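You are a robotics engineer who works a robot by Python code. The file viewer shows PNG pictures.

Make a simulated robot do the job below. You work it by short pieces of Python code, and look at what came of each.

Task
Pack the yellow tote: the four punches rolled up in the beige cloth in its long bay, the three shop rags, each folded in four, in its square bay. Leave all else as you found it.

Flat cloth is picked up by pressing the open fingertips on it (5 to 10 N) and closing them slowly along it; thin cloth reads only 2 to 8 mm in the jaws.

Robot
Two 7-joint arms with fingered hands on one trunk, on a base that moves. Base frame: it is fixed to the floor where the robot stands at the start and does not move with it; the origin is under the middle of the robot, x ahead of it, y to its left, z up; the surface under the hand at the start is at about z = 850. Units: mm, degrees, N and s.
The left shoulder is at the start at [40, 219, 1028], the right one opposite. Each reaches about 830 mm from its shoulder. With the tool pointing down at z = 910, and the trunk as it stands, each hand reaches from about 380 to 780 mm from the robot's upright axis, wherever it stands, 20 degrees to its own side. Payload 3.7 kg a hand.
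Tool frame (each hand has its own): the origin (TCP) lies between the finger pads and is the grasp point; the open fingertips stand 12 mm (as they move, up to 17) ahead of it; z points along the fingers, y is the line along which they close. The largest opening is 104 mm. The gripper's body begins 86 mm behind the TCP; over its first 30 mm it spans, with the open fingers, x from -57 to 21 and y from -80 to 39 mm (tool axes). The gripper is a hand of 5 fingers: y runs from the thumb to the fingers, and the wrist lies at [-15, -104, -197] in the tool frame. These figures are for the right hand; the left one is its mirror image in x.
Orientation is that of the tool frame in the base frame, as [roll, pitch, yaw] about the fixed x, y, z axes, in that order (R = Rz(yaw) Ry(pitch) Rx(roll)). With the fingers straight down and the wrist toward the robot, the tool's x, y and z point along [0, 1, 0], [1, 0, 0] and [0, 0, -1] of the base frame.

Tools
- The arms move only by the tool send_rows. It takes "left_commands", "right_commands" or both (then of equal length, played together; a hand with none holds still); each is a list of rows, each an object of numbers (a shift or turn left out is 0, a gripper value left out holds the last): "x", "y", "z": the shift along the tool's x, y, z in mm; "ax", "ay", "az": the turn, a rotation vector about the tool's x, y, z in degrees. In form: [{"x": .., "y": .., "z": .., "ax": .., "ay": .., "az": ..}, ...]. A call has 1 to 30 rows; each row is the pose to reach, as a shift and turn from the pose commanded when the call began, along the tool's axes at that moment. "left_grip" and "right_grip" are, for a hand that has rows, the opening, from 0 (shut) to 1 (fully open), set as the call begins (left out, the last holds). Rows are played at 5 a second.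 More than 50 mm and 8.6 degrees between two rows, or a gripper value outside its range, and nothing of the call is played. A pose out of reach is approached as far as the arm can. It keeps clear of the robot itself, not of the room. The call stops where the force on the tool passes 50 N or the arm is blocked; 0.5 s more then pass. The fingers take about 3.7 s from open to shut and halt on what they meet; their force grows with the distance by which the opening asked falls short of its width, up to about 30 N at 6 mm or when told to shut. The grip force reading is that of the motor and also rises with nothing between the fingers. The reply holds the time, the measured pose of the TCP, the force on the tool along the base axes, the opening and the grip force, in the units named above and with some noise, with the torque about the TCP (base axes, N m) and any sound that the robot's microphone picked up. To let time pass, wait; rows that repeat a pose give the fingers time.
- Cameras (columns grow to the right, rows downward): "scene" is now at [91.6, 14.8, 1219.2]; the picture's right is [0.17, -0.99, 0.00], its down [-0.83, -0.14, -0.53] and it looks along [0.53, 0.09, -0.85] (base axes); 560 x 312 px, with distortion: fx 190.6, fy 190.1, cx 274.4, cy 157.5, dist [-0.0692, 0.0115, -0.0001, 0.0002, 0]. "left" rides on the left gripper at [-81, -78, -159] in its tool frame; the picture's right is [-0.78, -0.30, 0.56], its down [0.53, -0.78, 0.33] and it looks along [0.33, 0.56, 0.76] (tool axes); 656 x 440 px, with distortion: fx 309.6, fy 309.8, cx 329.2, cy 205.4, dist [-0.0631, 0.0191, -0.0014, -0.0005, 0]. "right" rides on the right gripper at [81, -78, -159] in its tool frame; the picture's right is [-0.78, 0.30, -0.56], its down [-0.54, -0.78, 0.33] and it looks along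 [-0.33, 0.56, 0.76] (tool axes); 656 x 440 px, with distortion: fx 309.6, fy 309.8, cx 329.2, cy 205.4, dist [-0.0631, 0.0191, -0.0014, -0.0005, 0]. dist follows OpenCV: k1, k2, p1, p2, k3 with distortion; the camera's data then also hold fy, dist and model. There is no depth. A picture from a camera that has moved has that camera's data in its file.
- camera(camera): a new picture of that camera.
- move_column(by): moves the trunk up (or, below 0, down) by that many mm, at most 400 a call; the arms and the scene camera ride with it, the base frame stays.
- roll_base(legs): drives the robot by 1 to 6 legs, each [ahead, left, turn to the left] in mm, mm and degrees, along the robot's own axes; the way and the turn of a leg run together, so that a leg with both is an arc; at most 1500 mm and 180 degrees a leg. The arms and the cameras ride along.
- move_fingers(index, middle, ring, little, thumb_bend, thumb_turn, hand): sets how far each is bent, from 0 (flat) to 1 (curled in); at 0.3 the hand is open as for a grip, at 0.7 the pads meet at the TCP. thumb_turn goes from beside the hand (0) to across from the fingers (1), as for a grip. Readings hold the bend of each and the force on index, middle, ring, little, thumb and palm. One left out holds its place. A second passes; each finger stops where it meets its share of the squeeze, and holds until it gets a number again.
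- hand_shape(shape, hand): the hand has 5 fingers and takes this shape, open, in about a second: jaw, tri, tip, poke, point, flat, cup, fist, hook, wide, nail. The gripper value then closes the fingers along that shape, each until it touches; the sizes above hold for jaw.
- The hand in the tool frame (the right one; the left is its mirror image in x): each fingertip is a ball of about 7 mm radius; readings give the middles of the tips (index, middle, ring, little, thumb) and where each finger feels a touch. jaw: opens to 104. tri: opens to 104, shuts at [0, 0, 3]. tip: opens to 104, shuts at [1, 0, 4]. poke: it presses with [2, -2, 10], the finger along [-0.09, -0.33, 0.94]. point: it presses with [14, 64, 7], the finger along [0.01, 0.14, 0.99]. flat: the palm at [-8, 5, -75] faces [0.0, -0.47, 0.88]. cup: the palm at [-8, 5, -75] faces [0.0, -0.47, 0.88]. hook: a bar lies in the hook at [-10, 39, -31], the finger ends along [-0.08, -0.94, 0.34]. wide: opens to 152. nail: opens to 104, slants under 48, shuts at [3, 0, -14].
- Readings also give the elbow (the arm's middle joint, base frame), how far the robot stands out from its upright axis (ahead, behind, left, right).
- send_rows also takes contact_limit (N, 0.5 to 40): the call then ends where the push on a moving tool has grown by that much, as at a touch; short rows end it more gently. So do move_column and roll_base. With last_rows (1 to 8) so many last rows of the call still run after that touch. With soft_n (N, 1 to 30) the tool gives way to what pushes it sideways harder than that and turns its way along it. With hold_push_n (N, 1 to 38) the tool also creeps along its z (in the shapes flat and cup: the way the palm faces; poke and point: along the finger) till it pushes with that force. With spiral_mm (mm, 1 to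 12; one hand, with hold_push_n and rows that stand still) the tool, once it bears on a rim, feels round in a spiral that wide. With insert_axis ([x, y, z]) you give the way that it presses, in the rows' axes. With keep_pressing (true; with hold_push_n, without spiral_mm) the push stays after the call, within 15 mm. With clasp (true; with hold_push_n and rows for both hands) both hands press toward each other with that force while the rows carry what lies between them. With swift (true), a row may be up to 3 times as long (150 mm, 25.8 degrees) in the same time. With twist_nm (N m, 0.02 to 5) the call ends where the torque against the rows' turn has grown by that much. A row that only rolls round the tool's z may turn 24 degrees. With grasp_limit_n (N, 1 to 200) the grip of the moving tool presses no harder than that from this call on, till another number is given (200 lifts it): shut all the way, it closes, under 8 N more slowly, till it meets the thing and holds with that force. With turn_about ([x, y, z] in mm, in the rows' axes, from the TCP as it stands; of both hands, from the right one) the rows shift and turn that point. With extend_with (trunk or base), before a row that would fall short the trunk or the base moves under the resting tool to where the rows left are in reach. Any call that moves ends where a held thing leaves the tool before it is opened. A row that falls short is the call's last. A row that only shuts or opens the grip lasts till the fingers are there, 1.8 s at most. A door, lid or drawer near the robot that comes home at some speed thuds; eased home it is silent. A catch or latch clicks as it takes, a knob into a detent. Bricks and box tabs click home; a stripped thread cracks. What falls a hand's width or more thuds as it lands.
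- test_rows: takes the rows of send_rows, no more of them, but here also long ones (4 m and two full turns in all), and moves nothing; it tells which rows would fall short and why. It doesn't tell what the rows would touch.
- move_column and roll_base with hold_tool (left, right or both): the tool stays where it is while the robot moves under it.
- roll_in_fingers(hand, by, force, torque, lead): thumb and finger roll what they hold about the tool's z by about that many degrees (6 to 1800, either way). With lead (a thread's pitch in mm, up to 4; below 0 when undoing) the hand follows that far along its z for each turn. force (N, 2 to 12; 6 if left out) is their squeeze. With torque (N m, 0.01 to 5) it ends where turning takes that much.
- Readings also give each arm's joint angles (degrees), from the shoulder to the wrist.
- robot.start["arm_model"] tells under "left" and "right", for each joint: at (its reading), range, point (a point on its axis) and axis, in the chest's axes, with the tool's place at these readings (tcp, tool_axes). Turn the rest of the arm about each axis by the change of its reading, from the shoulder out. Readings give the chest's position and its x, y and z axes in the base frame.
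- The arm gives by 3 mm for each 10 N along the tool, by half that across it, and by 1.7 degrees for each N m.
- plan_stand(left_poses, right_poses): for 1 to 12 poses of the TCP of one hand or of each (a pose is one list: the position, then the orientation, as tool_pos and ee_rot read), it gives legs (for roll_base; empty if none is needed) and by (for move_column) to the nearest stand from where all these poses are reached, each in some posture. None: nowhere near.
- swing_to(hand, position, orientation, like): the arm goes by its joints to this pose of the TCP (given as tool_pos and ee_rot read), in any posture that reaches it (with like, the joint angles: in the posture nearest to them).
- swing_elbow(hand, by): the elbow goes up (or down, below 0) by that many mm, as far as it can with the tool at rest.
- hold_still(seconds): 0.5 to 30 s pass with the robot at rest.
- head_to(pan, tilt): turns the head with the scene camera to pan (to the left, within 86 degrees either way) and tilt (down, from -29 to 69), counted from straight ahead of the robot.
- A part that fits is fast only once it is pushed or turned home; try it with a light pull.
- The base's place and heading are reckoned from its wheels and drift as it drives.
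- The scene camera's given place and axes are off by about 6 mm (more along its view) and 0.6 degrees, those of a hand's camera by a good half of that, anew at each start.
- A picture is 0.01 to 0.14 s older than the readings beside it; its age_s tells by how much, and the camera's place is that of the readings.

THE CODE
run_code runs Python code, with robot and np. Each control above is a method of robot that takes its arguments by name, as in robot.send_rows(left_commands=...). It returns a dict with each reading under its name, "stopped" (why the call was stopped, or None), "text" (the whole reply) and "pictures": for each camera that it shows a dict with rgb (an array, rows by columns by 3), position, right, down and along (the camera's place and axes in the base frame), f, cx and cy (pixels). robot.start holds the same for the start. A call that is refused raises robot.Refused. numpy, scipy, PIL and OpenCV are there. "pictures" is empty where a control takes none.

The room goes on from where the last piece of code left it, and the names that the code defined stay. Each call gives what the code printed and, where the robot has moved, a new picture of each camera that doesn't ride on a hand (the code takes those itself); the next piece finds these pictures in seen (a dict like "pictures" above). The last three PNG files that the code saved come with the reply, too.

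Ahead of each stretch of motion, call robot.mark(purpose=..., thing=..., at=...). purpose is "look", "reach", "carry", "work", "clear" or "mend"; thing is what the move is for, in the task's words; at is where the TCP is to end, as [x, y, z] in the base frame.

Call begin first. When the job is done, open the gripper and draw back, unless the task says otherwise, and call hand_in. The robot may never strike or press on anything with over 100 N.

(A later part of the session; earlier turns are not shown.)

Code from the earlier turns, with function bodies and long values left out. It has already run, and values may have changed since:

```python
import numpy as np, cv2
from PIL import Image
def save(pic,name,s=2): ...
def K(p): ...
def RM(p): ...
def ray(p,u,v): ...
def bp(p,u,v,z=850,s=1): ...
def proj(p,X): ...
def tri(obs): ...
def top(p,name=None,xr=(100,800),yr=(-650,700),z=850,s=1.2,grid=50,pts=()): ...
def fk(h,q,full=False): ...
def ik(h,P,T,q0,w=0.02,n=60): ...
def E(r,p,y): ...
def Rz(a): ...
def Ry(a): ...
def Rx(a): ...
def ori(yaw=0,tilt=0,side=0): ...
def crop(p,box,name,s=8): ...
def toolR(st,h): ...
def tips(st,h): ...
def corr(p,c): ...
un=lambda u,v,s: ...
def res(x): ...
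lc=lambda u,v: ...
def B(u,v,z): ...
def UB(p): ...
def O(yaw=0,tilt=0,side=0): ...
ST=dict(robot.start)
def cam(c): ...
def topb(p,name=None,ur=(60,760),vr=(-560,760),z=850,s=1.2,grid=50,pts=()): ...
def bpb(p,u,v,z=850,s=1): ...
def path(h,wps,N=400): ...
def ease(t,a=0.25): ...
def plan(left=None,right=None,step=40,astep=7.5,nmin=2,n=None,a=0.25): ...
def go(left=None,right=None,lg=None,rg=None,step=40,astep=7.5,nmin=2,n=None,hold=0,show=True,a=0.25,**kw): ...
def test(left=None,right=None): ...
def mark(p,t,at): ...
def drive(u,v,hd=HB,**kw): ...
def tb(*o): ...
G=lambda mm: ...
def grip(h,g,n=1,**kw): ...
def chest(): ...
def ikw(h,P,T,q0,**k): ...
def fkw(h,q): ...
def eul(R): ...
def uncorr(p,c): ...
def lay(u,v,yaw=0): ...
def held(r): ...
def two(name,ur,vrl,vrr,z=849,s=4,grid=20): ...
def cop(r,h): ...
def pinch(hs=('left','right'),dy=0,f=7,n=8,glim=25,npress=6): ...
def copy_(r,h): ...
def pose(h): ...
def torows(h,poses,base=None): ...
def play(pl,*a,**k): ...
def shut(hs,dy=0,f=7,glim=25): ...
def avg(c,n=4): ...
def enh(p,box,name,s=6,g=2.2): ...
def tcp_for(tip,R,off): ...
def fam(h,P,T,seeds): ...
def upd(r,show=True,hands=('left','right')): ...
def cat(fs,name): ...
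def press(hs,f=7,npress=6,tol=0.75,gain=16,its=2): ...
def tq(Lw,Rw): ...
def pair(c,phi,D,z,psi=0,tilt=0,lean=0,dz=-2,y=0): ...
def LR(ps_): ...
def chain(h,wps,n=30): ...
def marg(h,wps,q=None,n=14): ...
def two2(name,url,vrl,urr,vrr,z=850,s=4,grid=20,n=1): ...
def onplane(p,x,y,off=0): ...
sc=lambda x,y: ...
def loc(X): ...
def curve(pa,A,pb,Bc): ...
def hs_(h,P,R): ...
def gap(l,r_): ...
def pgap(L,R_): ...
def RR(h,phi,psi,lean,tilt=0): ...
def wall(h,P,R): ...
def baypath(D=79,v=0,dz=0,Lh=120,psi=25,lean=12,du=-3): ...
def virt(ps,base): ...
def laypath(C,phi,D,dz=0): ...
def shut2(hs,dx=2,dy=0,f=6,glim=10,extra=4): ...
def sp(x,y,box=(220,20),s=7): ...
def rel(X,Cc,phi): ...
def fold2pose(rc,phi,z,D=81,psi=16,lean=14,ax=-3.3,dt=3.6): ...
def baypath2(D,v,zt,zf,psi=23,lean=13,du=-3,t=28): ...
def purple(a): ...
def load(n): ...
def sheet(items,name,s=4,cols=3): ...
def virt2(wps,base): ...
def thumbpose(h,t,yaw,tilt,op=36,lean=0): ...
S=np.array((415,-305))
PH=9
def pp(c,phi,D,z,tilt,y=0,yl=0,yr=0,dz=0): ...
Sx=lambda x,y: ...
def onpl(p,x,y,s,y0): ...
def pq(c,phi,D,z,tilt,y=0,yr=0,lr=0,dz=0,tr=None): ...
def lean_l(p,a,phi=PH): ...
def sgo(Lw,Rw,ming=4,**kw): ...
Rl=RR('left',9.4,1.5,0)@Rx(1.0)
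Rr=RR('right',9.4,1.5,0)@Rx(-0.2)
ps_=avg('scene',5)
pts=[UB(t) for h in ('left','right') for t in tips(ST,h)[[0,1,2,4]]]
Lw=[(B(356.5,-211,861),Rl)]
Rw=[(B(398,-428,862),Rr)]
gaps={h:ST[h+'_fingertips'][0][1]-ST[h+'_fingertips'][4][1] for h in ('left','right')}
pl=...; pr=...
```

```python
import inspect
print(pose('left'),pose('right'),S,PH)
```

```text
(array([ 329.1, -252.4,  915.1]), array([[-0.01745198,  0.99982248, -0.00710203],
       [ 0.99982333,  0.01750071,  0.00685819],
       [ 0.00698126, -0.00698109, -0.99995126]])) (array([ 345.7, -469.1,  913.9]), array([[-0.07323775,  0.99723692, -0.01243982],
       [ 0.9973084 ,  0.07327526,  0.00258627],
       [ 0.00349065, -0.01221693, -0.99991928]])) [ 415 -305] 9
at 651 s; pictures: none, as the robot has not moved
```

```python
ps_=avg('scene',3); pl_=avg('left',2); pr_=avg('right',2)
Image.fromarray(ps_['rgb']).resize((1400,780),Image.BICUBIC).save('s.png')
Image.fromarray(np.hstack([pl_['rgb'],pr_['rgb']])).save('h.png')
topb(ps_,'t.png',ur=(150,760),vr=(-600,200),s=1.4)
print({k:v for k,v in ST.items() if k not in('text','pictures')})
```

```text
{'stopped': None, 't': 650.4, 'left_tool_pos': [329.1, -252.4, 915.1], 'left_ee_rot': [-179.6, -0.4, 91.0], 'left_contact_force': [-0.2, -0.3, -0.5], 'left_moment': [0.03, -0.03, 0.01], 'left_opening': 0.0, 'left_grip_force': 9.9, 'left_shape': 'jaw', 'left_bend': [0.69, 0.71, 0.72, 0.72, 0.69, 1.0], 'left_finger forces': [0.0, 0.0, 0.0, 0.1, 0.0, 0.0], 'left_fingertips': [[-5.9, 3.1, 5.1], [9.7, 3.6, 3.6], [27.1, 0.7, 0.0], [41.9, 1.0, -12.8], [1.2, -10.0, 2.6]], 'left_joint angles': [105.3, 35.2, -102.9, 126.3, 64.2, -94.7, 113.8], 'left_elbow': [309.0, 36.0, 1165.1], 'right_tool_pos': [345.7, -469.1, 913.9], 'right_ee_rot': [-179.3, -0.2, 94.2], 'right_contact_force':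 [-0.5, -0.3, -0.2], 'right_moment': [0.04, -0.08, -0.01], 'right_opening': 0.0, 'right_grip_force': 9.4, 'right_shape': 'jaw', 'right_bend': [0.71, 0.72, 0.72, 0.72, 0.63, 1.0], 'right_finger forces': [0.0, 0.0, 0.0, 0.0, 0.0, 0.0], 'right_fingertips': [[6.8, -0.7, 3.2], [-10.8, -2.2, 2.9], [-27.8, 0.5, 1.5], [-42.8, 1.7, -11.6], [0.5, -16.0, 2.9]], 'right_joint angles': [91.2, 36.0, -88.6, 103.2, -113.9, 64.9, -133.8], 'right_elbow': [22.1, -684.0, 1104.0], 'trunk travel left (down, up)': [-335.0, 137.0], 'robot x, y, heading': [-114.4, -207.1, -22.3], 'stands out': [580.0, 380.0, 460.0, 450.0], 'chest position': [-114.1, -207.9, 1097.4], 'chest axes': [[0.9258, -0.378, -0.0021], [0.378, 0.9258, 0.0], [0.0019, -0.0007, 1.0]], 'head pan, tilt': [9.8, 57.8], 'arm_model': {'left': {'at': [-49.73, 74.71, 98.08, 126.75, 96.14, -99.47, 21.52], 'range': [[-66.0, 170.0], [-23.0, 147.0], [-147.0, 147.0], [2.0, 144.0], [-164.0, 164.0], [-115.0, 115.0], [-172.0, 172.0]], 'point': [[39.8, 148.4, 0.9], [39.8, 217.0, 1.1], [20.6, 308.8, -15.0], [-11.3, 528.2, -37.9], [52.3, 512.2, 32.0], [177.9, 438.6, 167.8], [211.1, 438.6, 123.9]], 'axis': [[0.0, -1.0, -0.0021], [0.6466, 0.0016, -0.7628], [0.2011, -0.965, 0.1684], [0.7436, 0.0385, -0.6675], [-0.6312, 0.3695, -0.6819], [-0.2986, -0.9272, -0.226], [-0.6022, -0.0006, 0.7984]], 'slides': [False, False, False, False, False, False, False], 'tcp': [282.4, 424.0, -29.5], 'tool_axes': [[0.0062, 1.0, 0.0055], [1.0, -0.0062, 0.0004], [0.0005, 0.0055, -1.0]]}, 'right': {'at': [118.17, 10.8, -79.54, 97.98, -97.19, 100.13, -94.1], 'range': [[-66.0, 170.0], [-23.0, 147.0], [-147.0, 147.0], [2.0, 144.0], [-164.0, 164.0], [-115.0, 115.0], [-172.0, 172.0]], 'point': [[39.8, -152.8, 0.3], [39.8, -221.3, 0.1], [122.2, -239.3, 44.2], [315.9, -261.8, 152.1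], [329.2, -170.8, 179.1], [320.4, 24.8, 215.4], [353.2, 24.6, 171.3]], 'axis': [[0.0, -1.0, -0.0021], [0.4723, 0.0019, -0.8814], [0.8658, -0.1884, 0.4635], [-0.4944, -0.1801, 0.8504], [-0.0442, 0.9823, 0.1823], [-0.7994, 0.0747, -0.5962], [0.5977, -0.0034, -0.8017]], 'slides': [False, False, False, False, False, False, False], 'tcp': [423.8, 39.1, 17.6], 'tool_axes': [[0.0046, 1.0, -0.0009], [1.0, -0.0046, -0.0052], [-0.0052, -0.0008, -1.0]]}}, "left joints allow a turn about the tool's z of": [260.0, -100.0], "right joints allow a turn about the tool's z of": [160.0, -20.0], 'left_mean force': [-0.36, 0.71, 5.85], 'left_touch': [None, [7.0, 0.7, 12.5], None, None, None], 'right_mean force': [-0.89, -1.07, 6.2], 'stopped in row 4 (left hand)': 'the held thing left the tool; the commanded pose is now the measured one', 'left hand out of reach, approached as far as the arm can': 'row 7 (row 7: joint 4 at its end (1 is at the shoulder); short by 8.0 mm and 1.0 degrees)', 'stopped in row 8 (left hand)': 'the held thing left the tool; the commanded pose is now the measured one', 'stopped in row 7 (left hand)': "the force on the tool changed by as much as was asked; the commanded pose now lies on the row's line, as far along as the tool got", 'stopped in row 5 (left hand)': "the force on the tool changed by as much as was asked; the commanded pose now lies on the row's line, as far along as the tool got", 'stopped in row 6 (left hand)': "the force on the tool changed by as much as was asked; the commanded pose now lies on the row's line, as far along as the tool got", 'right hand out of reach, approached as far as the arm can': 'row 2 (row 2: joint 7 at its end (1 is at the shoulder); short by 4.0 mm and 0.0 degrees)', 'taken': '', 'right_touch': [[10.4, 10.4, 11.6], None, None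, None, None]}
at 651 s; pictures: s.png, h.png, t.png
```

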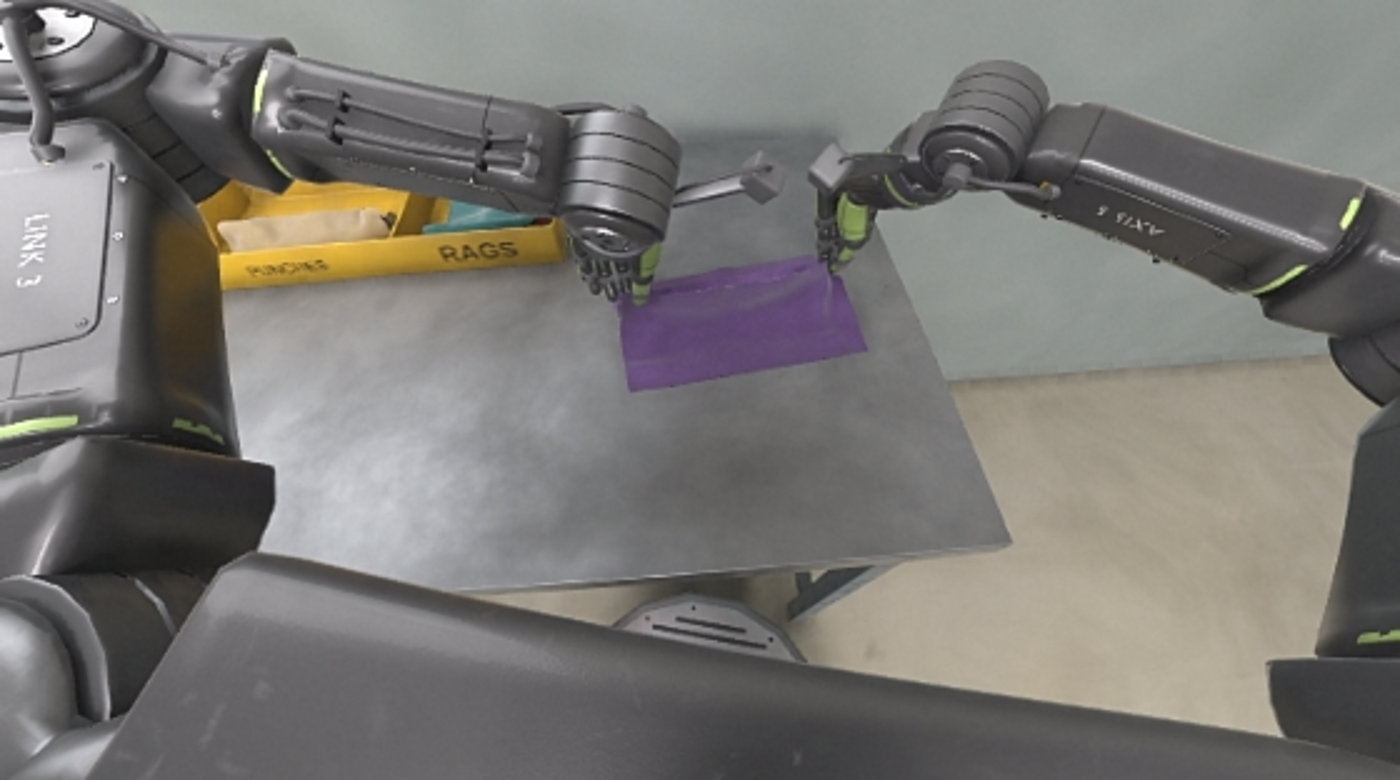

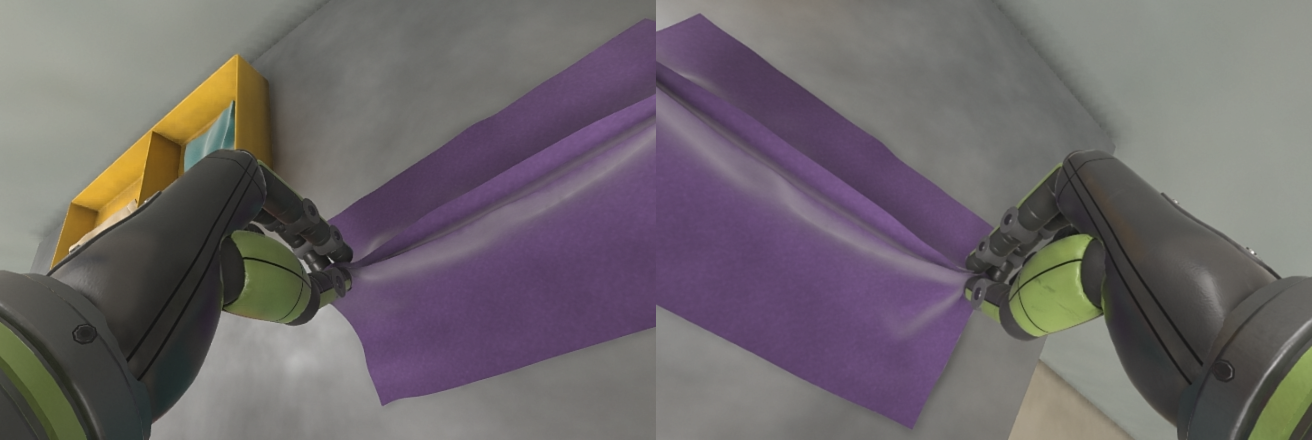

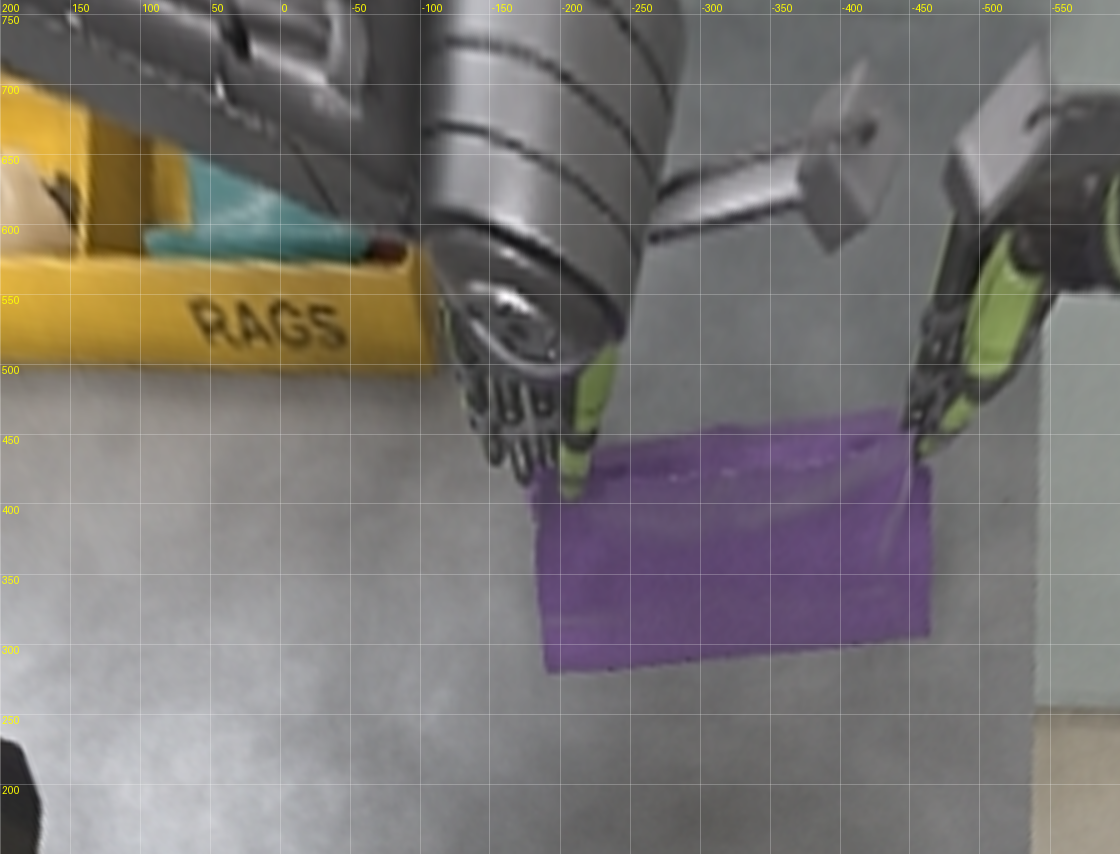

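```python
l=UB(pose('left')[0]); r=UB(pose('right')[0]); print(l,r,np.linalg.norm((l-r)[:2]),np.degrees(np.arctan2(-(l-r)[0],(l-r)[1])))
def W(lst,D=217.5,phi=PH,c=S,dz=-1):
    w=[pair(c,phi,D,z,0,t,0,dz,y) for y,z,t in lst]; return [a for a,b in w],[b for a,b in w]
up=[(20,975,10),(110,1005,25)]
dn=[(104,976,25),(82,966,25),(52,957,25),(22,945,25),(-22,908,27),(-60,872,30)]
L_,R_=W(up); print(pgap(L_,R_),tq(L_,R_))
L_,R_=W(up+dn); print(pgap(L_,R_),tq(L_,R_))
L_,R_=W(up+dn+[(-90,882,30)]); print(pgap(L_,R_),tq(L_,R_))
for (p,R) in L_: print(UB(p),wall('left',p,R))
```

```text
[ 356.3 -212.3  915.1] [ 398.1 -425.6  913.9] 217.3571484906811 11.087636511096896
(1.4, 0, 0) every row is in reach
(1.3, 0, 0) right hand would fall short: row 10, 11 (row 10: joint 5 at its end (1 is at the shoulder); short by 8.0 mm and 1.0 degrees; another posture of the arm reaches the last pose; with extend_with the robot looks for a place from which the rows are in reach)
(1.3, 0, 0) right hand would fall short: row 10, 11, 12 (row 10: joint 5 at its end (1 is at the shoulder); short by 17.0 mm and 1.0 degrees; another posture of the arm reaches the last pose; with extend_with the robot looks for a place from which the rows are in reach)
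[ 417.7 -194.5  975. ] (95.4, 0, 14)
[ 506.6 -180.4 1005. ] (103.6, 0, 15)
[ 500.7 -181.3  976. ] (81.8, 2, 14)
[ 479.  -184.8  966. ] (74.6, 2, 14)
[ 449.3 -189.5  957. ] (72.8, 2, 14)
[ 419.7 -194.1  945. ] (80.5, 0, 14)
[ 376.3 -201.   908. ] (105.2, 0, 14)
[ 338.7 -207.   872. ] (141.0, 0, 14)
[ 309.1 -211.7  882. ] (170.0, 2, 14)
at 651 s; pictures: scene
```

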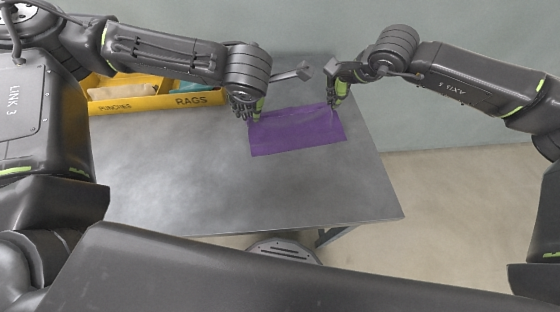

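```python
def W(lst,D=217.5,phi=PH,c=S,dz=-1,psi=1.5,lean=1):
    w=[pair(c,phi,D,z,psi,t,lean,dz,y) for y,z,t in lst]; return [a for a,b in w],[b for a,b in w]
for phi,c,tl in [(9,S,(25,25,25,24,22,20)),(9,S,(22,22,22,22,20,16)),(4,S,(25,25,25,25,25,25)),(9,(435,-305),(25,25,25,25,25,25)),(4,(435,-305),(25,25,25,25,27,30)),(9,(415,-285),(25,25,25,25,25,25))]:
    up=[(20,975,10),(110,1005,tl[0])]
    dn=[(y,z,t) for (y,z),t in zip([(104,976),(82,966),(52,957),(22,945),(-22,908),(-60,872)],tl)]
    L_,R_=W(up+dn+[(-90,882,tl[-1])],phi=phi,c=c); print(phi,c,tl,pgap(L_,R_),tq(L_,R_)[:200])
```

```text
9 [ 415 -305] (25, 25, 25, 24, 22, 20) (6.0, 0, 0) every row is in reach
9 [ 415 -305] (22, 22, 22, 22, 20, 16) (6.0, 0, 0) every row is in reach
4 [ 415 -305] (25, 25, 25, 25, 25, 25) (6.0, 0, 0) right hand would fall short: row 11, 12 (row 11: joint 5 at its end (1 is at the shoulder); short by 23.0 mm and 1.0 degrees; another posture of the arm reaches the last pose; with extend_with the rob
9 (435, -305) (25, 25, 25, 25, 25, 25) (6.0, 0, 0) every row is in reach
4 (435, -305) (25, 25, 25, 25, 27, 30) (6.0, 0, 0) right hand would fall short: row 10, 11, 12, 13 (row 10: joint 5 at its end (1 is at the shoulder); short by 8.0 mm and 0.0 degrees; another posture of the arm reaches the last pose; with extend_with 
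9 (415, -285) (25, 25, 25, 25, 25, 25) (6.0, 0, 0) every row is in reach
at 651 s; pictures: scene
```

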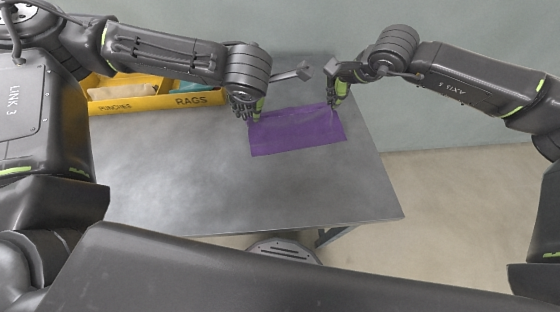

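```python
for phi,c,tl in [(13,(420,-303),(25,25,25,25,27,28)),(13,(425,-303),(25,25,25,25,27,30)),(16,(420,-305),(25,25,25,25,27,30))]:
    up=[(20,975,10),(110,1005,tl[0])]
    dn=[(y,z,t) for (y,z),t in zip([(104,976),(82,966),(52,957),(22,945),(-22,908),(-60,872)],tl)]
    L_,R_=W(up+dn+[(-90,882,tl[-1])],phi=phi,c=c); print(phi,c,tl,pgap(L_,R_),tq(L_,R_)[:200])
    a=np.radians(phi); rc=np.array(c)+(-45)*np.array([np.cos(a),np.sin(a)])
    l1,r1=pair(c,-30,170,975); l2,r2=pair(np.array(rc)+40*np.array([np.cos(a),np.sin(a)]),phi-90+19,115,935,12,-1,12); l3,r3=fold2pose(rc,phi-90,865)
    print('   f2',tq([l1,l2,l3],[r1,r2,r3])[:300],wall('left',*l3),wall('left',*l2))
```

```text
13 (420, -303) (25, 25, 25, 25, 27, 28) (6.0, 0, 0) every row is in reach
   f2 every row is in reach (101.7, 2, 3) (127.3, 0, 16)
13 (425, -303) (25, 25, 25, 25, 27, 30) (6.0, 0, 0) every row is in reach
   f2 every row is in reach (101.7, 2, 3) (126.1, 0, 16)
16 (420, -305) (25, 25, 25, 25, 27, 30) (6.0, 0, 0) every row is in reach
   f2 every row is in reach (100.2, 2, 3) (128.5, 0, 16)
at 651 s; pictures: scene
```

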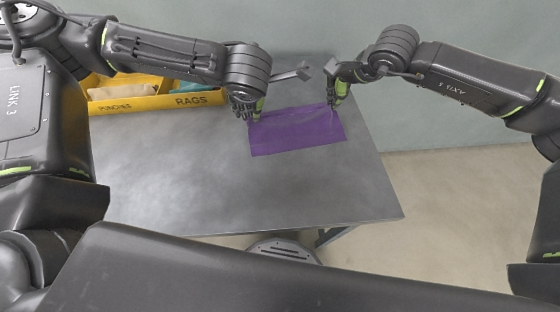

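```python
S=np.array([423,-303]); PH=13
L_,R_=W([(5,975,10),(110,1005,25)],phi=PH,c=S)
mark('work','purple shop rag',(L_[-1][0]+R_[-1][0])/2)
r=sgo(L_,R_,ming=3.5,step=20)
for h in('left','right'): print(h,[ST[h+'_fingertips'][i] for i in (0,1,4)],ST[h+'_contact_force'])
ps_=avg('scene',3); pl_=avg('left',2); pr_=avg('right',2)
enh(ps_,(200,50,400,190),'s.png',6,1.5)
Image.fromarray(np.hstack([pl_['rgb'],pr_['rgb']])).save('h.png')
```

```text
gap (6.1, 0, 0) every row is in reach
t 654.8 stopped: None
  left uvz [ 505.8 -172.9 1004.5] rot [155.1, 0.5, 94.5] F [-1.4, -0.9, -0.4] open 0.0 gf 10.3 ff [0.2, 0.0, 0.0, 0.1, 0.0, 0.1]
  right uvz [ 554.9 -383.8 1003.6] rot [155.1, 0.2, 98.0] F [-0.2, -0.7, -1.1] open 0.0 gf 9.9 ff [0.0, 0.0, 0.1, 0.0, 0.0, 0.1]
left [[-5.9, 3.1, 5.1], [9.9, 5.0, 3.9], [1.2, -10.0, 2.6]] [-1.4, -0.9, -0.4]
right [[6.8, -0.7, 3.2], [-10.8, -2.2, 2.9], [-0.1, -15.8, 2.5]] [-0.2, -0.7, -1.1]
at 655 s; pictures: scene, s.png, h.png
```

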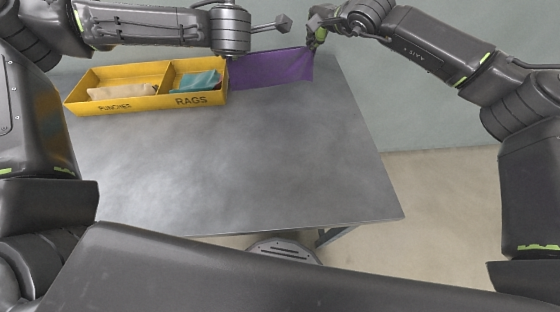

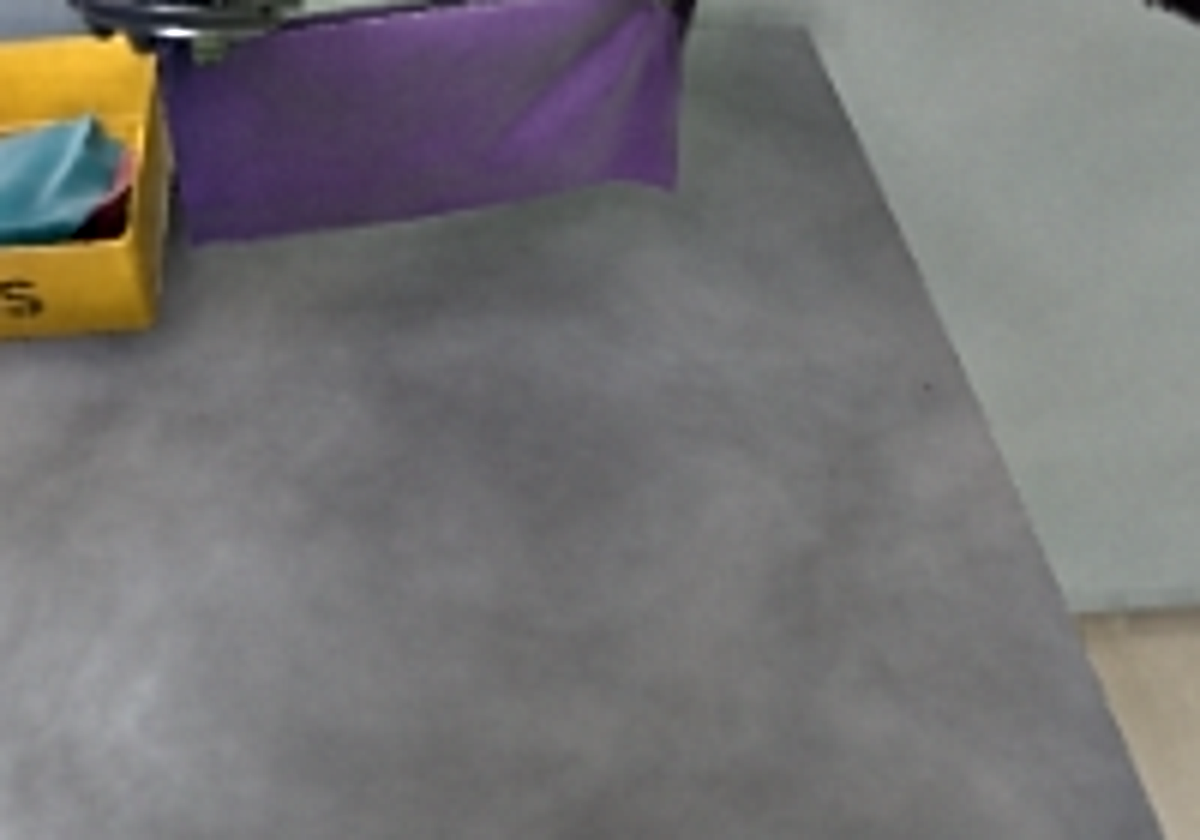

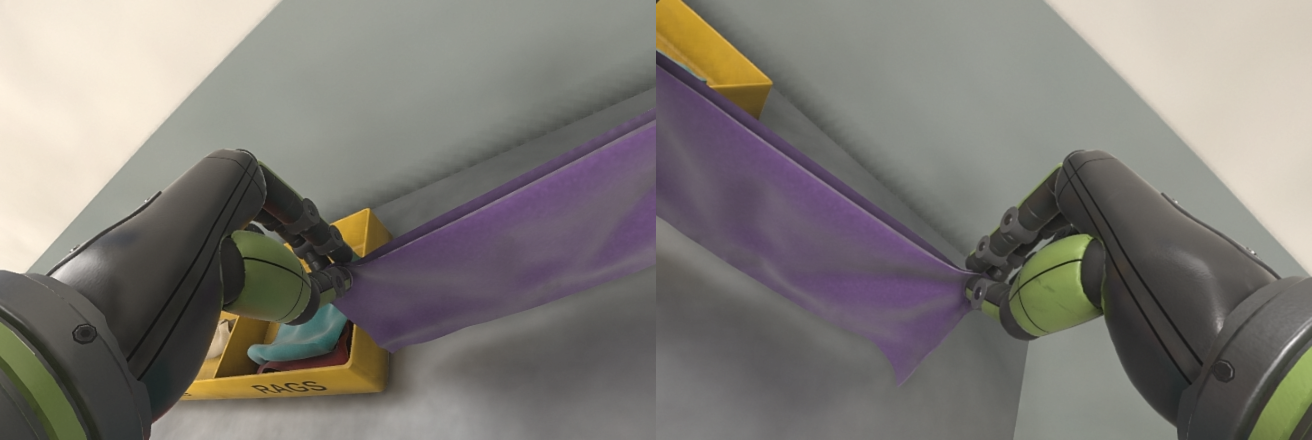

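```python
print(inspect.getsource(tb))
print(tb((ps_,232,90.5),(pl_,392,351)))
print(tb((ps_,312.5,81.7),(pr_,243,384)))
print(tb((ps_,302,80.3),(pr_,225,342)))
```

```text
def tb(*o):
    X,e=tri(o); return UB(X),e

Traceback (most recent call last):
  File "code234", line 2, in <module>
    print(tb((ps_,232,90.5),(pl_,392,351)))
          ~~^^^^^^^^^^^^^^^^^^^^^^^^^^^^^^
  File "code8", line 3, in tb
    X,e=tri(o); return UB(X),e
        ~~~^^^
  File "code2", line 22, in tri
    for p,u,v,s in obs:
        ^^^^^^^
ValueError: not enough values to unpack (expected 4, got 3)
at 655 s; pictures: none, as the robot has not moved
```

```python
print(tb((ps_,232,90.5,1),(pl_,392,351,1)))
print(tb((ps_,312.5,81.7,1),(pr_,243,384,1)))
print(tb((ps_,302,80.3,1),(pr_,225,342,1)))
```

```text
(array([ 504. , -143.7,  890. ]), [3.2, 3.2])
(array([ 531.7, -405.6,  882.1]), [0.4, 0.4])
(array([ 557. , -377.1,  871.2]), [0.6, 0.6])
at 655 s; pictures: none, as the robot has not moved
```

```python
dn=[(y,z,t) for (y,z),t in zip([(103,977),(80,967),(50,958),(20,946)],(25,25,25,25))]
L_,R_=W(dn,D=218.3,phi=PH,c=S)
Lf,Rf=W([(-24,909,27),(-62,872,29)],D=218.3,phi=PH,c=S)
mark('work','purple shop rag',(Lf[-1][0]+Rf[-1][0])/2)
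r=sgo(L_,R_,step=10,a=.15)
ps_=avg('scene',2); pl_=avg('left',1); pr_=avg('right',1)
enh(ps_,(200,50,400,190),'s.png',5,1.5)
Image.fromarray(np.hstack([pl_['rgb'],pr_['rgb']])).save('h.png')
```

```text
gap (10.5, 0, 0) every row is in reach
t 659.6 stopped: None
  left uvz [ 418.7 -192.1  946. ] rot [155.2, 0.2, 94.4] F [-1.5, -1.1, -0.5] open 0.0 gf 10.7 ff [0.0, 0.0, 0.1, 0.0, 0.0, 0.0]
  right uvz [ 466.8 -405.   945.8] rot [155.1, -0.4, 98.0] F [-0.3, -0.8, -0.9] open 0.0 gf 10.4 ff [0.0, 0.1, 0.0, 0.1, 0.0, 0.0]
at 660 s; pictures: scene, s.png, h.png
```

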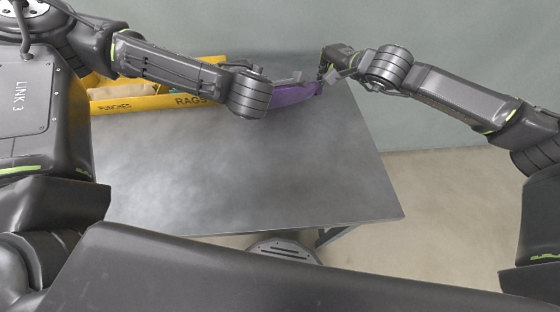

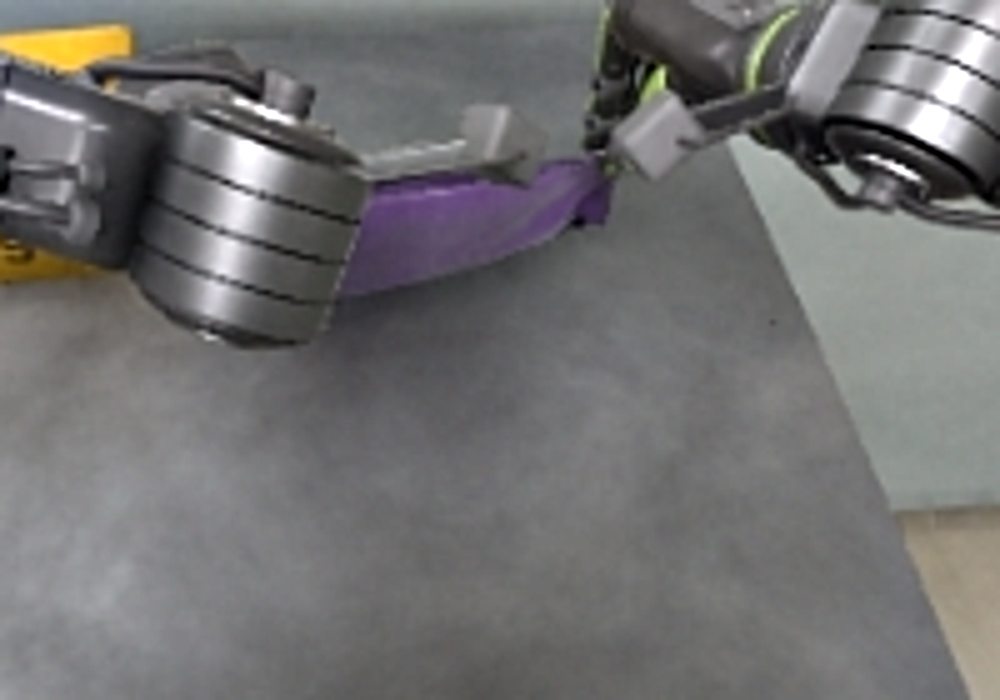

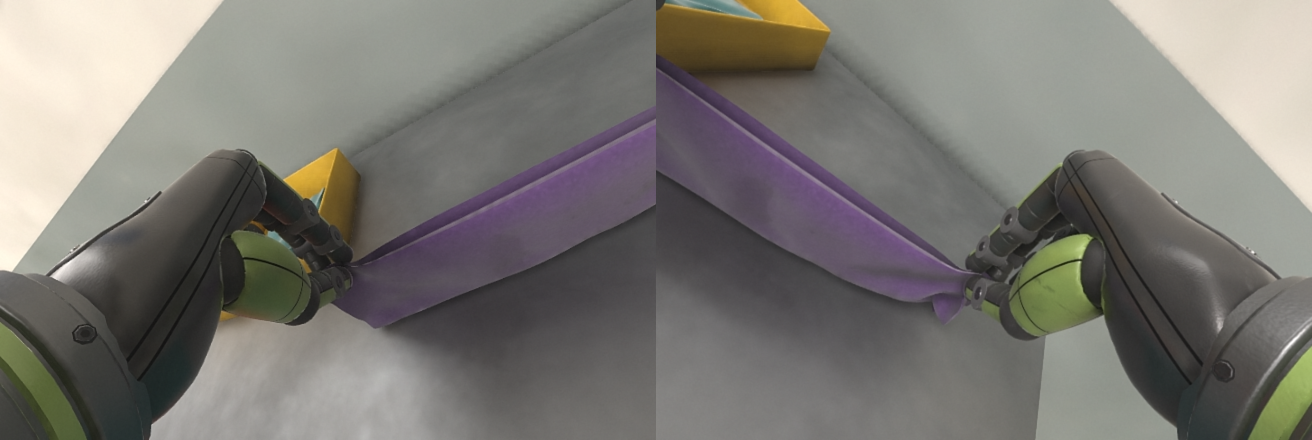

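```python
pr_=avg('right',4); ps_=avg('scene',5); pl_=avg('left',3)
enh(pr_,(190,220,370,350),'a.png',6,2.2); enh(ps_,(280,60,350,110),'b.png',14,1.8); enh(pl_,(300,220,480,350),'c.png',6,2.2)
```

```text
at 660 s; pictures: a.png, b.png, c.png
```

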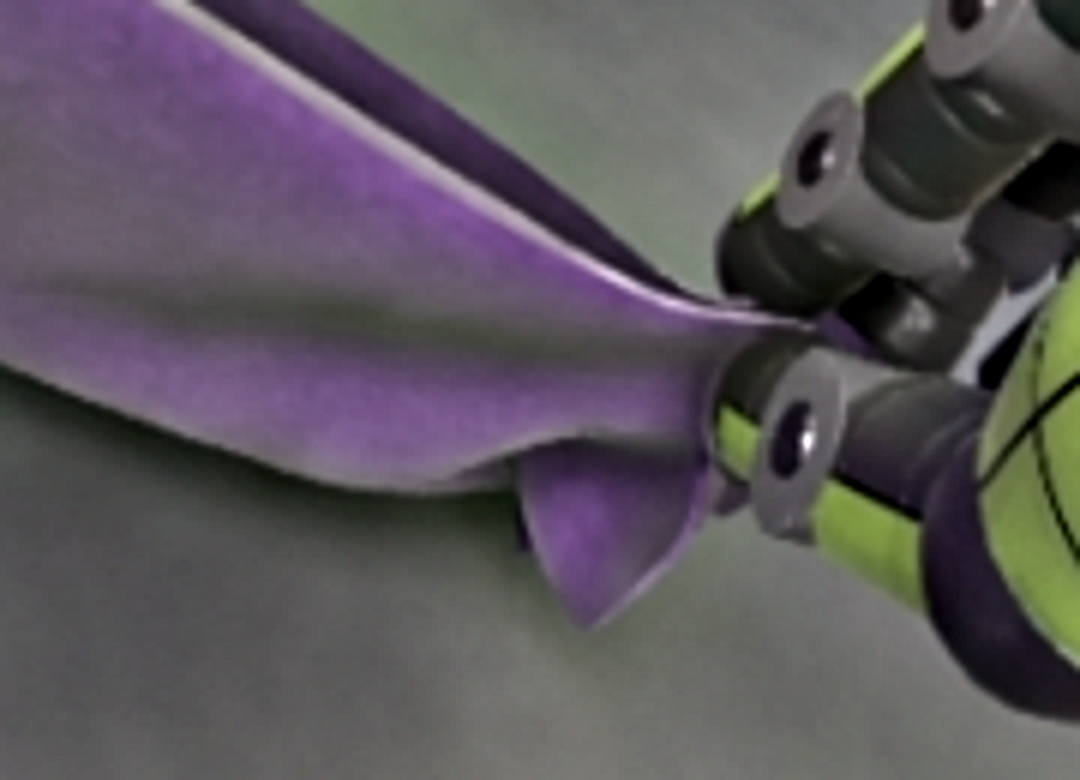

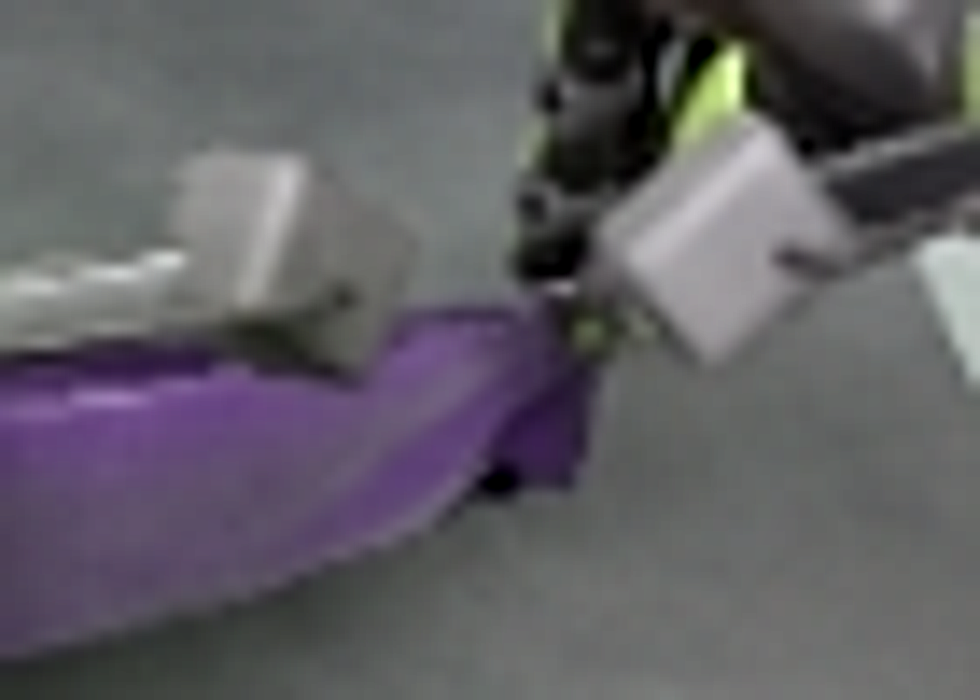

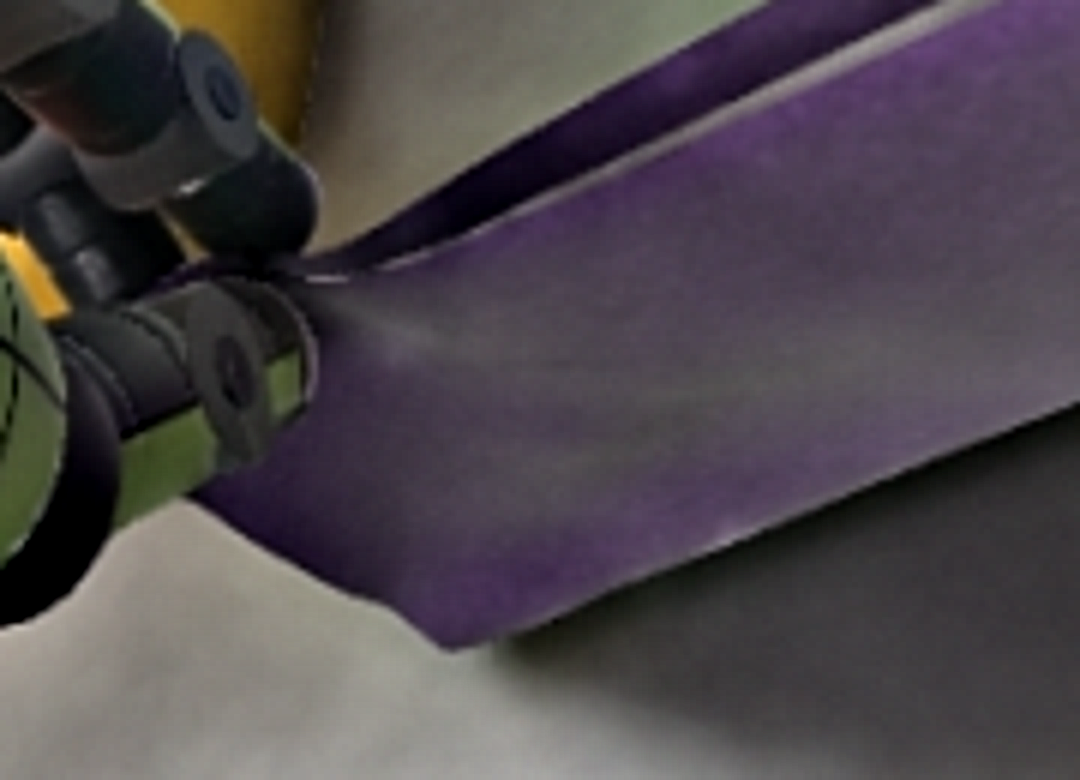

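```python
def ys(X): 
    a=np.radians(PH); d=np.array(X[:2])-S; return (round(float(d@[np.cos(a),np.sin(a)]),1),round(float(d@[-np.sin(a),np.cos(a)]),1),round(float(X[2]),1))
X,e=tb((ps_,320.9,94.9,1),(pr_,287.5,324.7,1)); print(X,e,ys(X))
X,e=tb((ps_,314.5,95.2,1),(pr_,276.5,311.7,1)); print(X,e,ys(X))
for u,v in[(287.5,324.7),(276.5,311.7),(255,302),(200,284),(100,226),(5,175)]: print(u,v,ys(bpb(pr_,u,v,851)))
for u,v in[(375,328),(390,325),(480,288)]: print(u,v,ys(bpb(pl_,u,v,851)))
print(ys(UB(pose('right')[0])),ys(UB(pose('left')[0])))
```

```text
[ 464.8 -418.9  881. ] [0.4, 0.4] (14.7, -122.3, 881.0)
[ 493.1 -411.7  854.7] [2.6, 2.6] (43.9, -121.7, 854.7)
287.5 324.7 (38.1, -137.6, 851.0)
276.5 311.7 (44.6, -124.9, 851.0)
255 302 (43.1, -104.0, 851.0)
200 284 (33.8, -57.8, 851.0)
100 226 (36.7, 21.6, 851.0)
5 175 (36.0, 84.0, 851.0)
375 328 (35.9, 137.2, 851.0)
390 325 (31.8, 123.4, 851.0)
480 288 (24.0, 47.7, 851.0)
(19.7, -109.2, 945.8) (20.8, 109.0, 946.0)
at 660 s; pictures: none, as the robot has not moved
```

```python
for ex,tl in [(35,(25,25,25,25)),(35,(25,24,22,20)),(50,(25,22,20,18))]:
    L_,R_=W([(20-ex,946,tl[0]),(-24-ex,909,tl[1]),(-62-ex,872,tl[2]),(-92-ex,882,tl[3])],D=218.3,phi=PH,c=S); print(ex,tl,tq(L_,R_)[:260])
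```

```text
35 (25, 25, 25, 25) every row is in reach
35 (25, 24, 22, 20) every row is in reach
50 (25, 22, 20, 18) every row is in reach
at 660 s; pictures: scene
```

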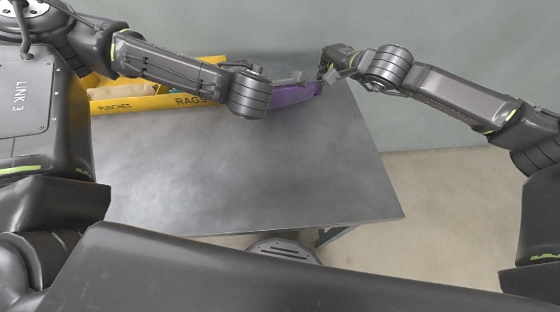

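```python
L_,R_=W([(-20,945,25)],D=218.3,phi=PH,c=S)
Lf,Rf=W([(-102,872,24)],D=218.3,phi=PH,c=S)
mark('work','purple shop rag',(Lf[-1][0]+Rf[-1][0])/2)
r=sgo(L_,R_,step=10,a=.2)
pr_=avg('right',3); ps_=avg('scene',3); pl_=avg('left',2)
enh(pr_,(190,220,370,350),'a.png',5,2.2); enh(ps_,(260,60,360,130),'b.png',9,1.8); Image.fromarray(np.hstack([pl_['rgb'],pr_['rgb']])).save('h.png')
```

```text
gap (12.8, 0, 0) every row is in reach
t 661.4 stopped: None
  left uvz [ 379.  -201.6  944.9] rot [154.8, 0.1, 94.6] F [-1.3, -1.0, -0.5] open 0.0 gf 10.1 ff [0.0, 0.0, 0.1, 0.0, 0.0, 0.0]
  right uvz [ 428.5 -413.7  943.3] rot [155.1, -0.4, 98.0] F [-0.5, -0.6, -1.0] open 0.0 gf 10.0 ff [0.0, 0.1, 0.0, 0.0, 0.0, 0.0]
at 661 s; pictures: scene, a.png, b.png, h.png
```

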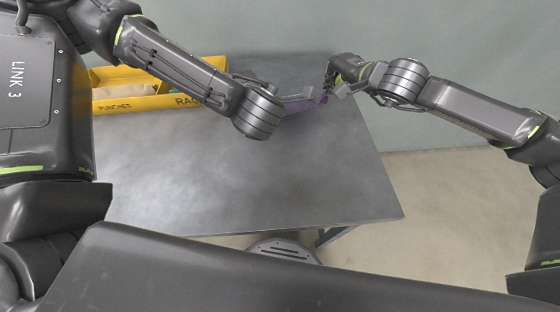

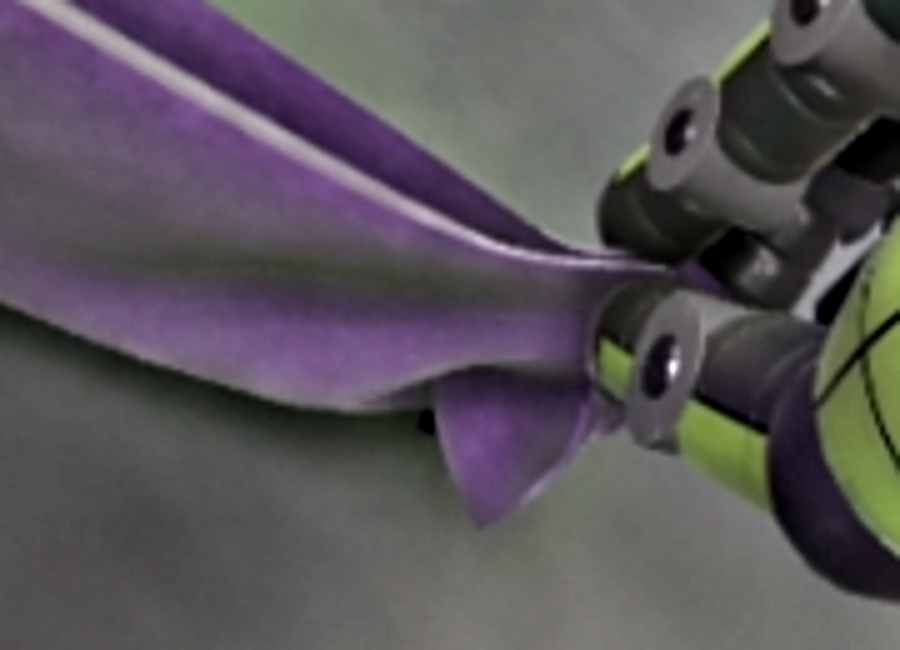

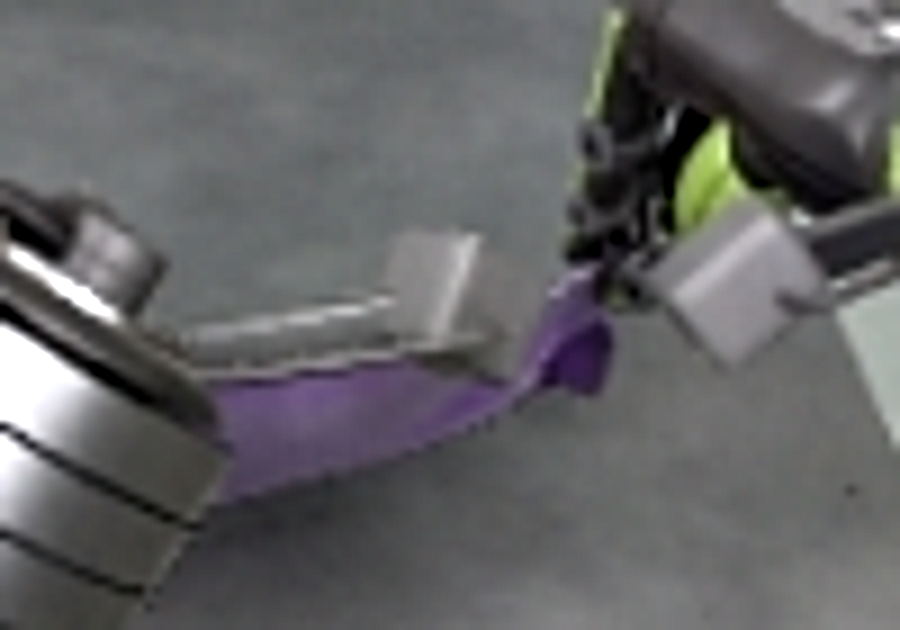

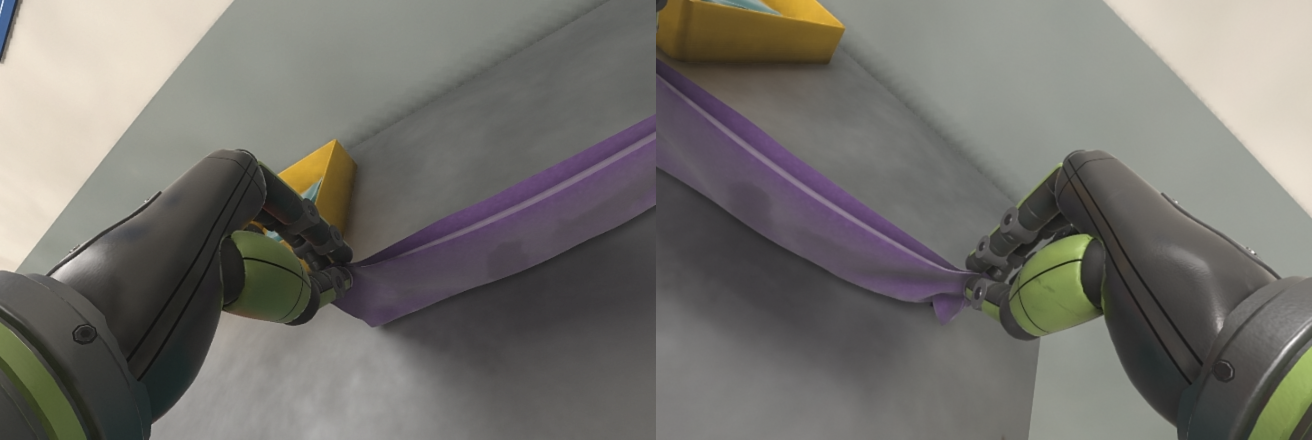

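```python
a=np.radians(PH); eY=np.array([np.cos(a),np.sin(a)])
rc=S+(-88)*eY
l1,r1=pair(S-60*eY,-30,170,975); l2,r2=pair(rc+40*eY,PH-90+19,115,935,12,-1,12); l3,r3=fold2pose(rc,PH-90,865)
t=tq([l1,l2,l3],[r1,r2,r3]); print('f2',t[:300])
L_,R_=W([(-64,908,26),(-102,872,26)],D=218.3,phi=PH,c=S)
L2,R2=W([(-132,882,25)],D=218.3,phi=PH,c=S); t2=tq(L_+L2,R_+R2); print(t2)
if 'every row' in t and 'every row' in t2:
    r=sgo(L_,R_,step=10,a=.2)
    pr_=avg('right',3); ps_=avg('scene',3); pl_=avg('left',2)
    Image.fromarray(np.hstack([pl_['rgb'],pr_['rgb']])).save('h.png')
```

```text
f2 every row is in reach
every row is in reach
gap (11.9, 0, 0) every row is in reach
t 665.1 stopped: None
  left uvz [ 298.5 -220.   871.6] rot [154.1, 0.4, 94.8] F [-1.5, -0.9, -0.3] open 0.0 gf 10.1 ff [0.0, 0.0, 0.0, 0.0, 0.1, 0.1]
  right uvz [ 347.6 -432.8  870.7] rot [154.0, -0.5, 98.0] F [-0.4, -1.3, -0.7] open 0.0 gf 9.4 ff [0.0, 0.1, 0.1, 0.0, 0.0, 0.0]
at 665 s; pictures: scene, h.png
```

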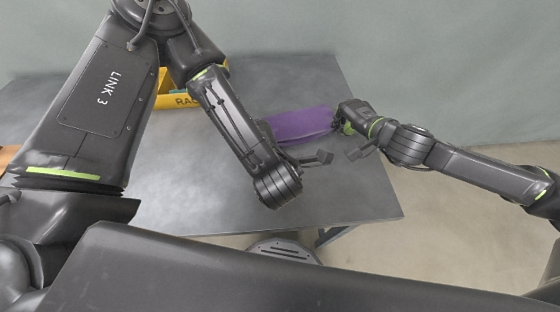

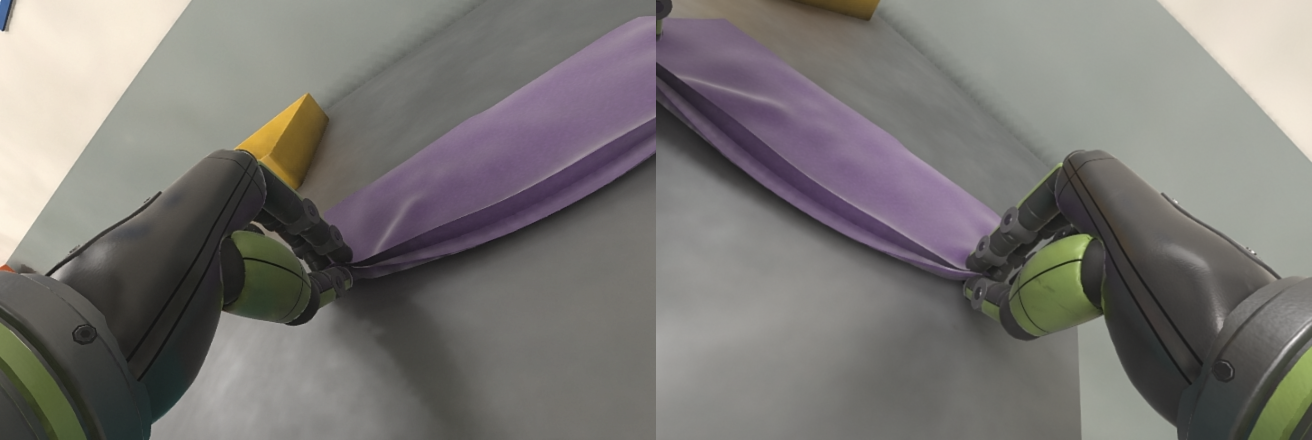

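```python
mark('clear','purple shop rag',(L2[-1][0]+R2[-1][0])/2)
r=sgo(L2,R2,lg=G(26),rg=G(26),n=9)
for h in('left','right'): print(h,[ST[h+'_fingertips'][i] for i in (0,1,4)])
pr_=avg('right',1); pl_=avg('left',1)
Image.fromarray(np.hstack([pl_['rgb'],pr_['rgb']])).save('h.png')
```

```text
gap (12.8, 0, 0) every row is in reach
t 667.5 stopped: None
  left uvz [ 270.2 -226.4  882.4] rot [154.6, 0.0, 94.4] F [-1.4, -1.0, -0.4] open 26.3 gf 0.2 ff [0.1, 0.1, 0.0, 0.0, 0.0, 0.0]
  right uvz [ 319.5 -438.7  880.6] rot [154.8, 0.0, 98.0] F [-0.3, -0.8, -0.9] open 26.3 gf 0.0 ff [0.1, 0.0, 0.0, 0.0, 0.1, 0.0]
left [[-6.3, 20.2, 4.1], [11.2, 20.1, 4.0], [-0.1, -20.7, 3.6]]
right [[6.0, 19.2, 3.4], [-11.6, 20.1, 4.0], [-1.0, -20.9, 2.3]]
at 667 s; pictures: scene, h.png
```

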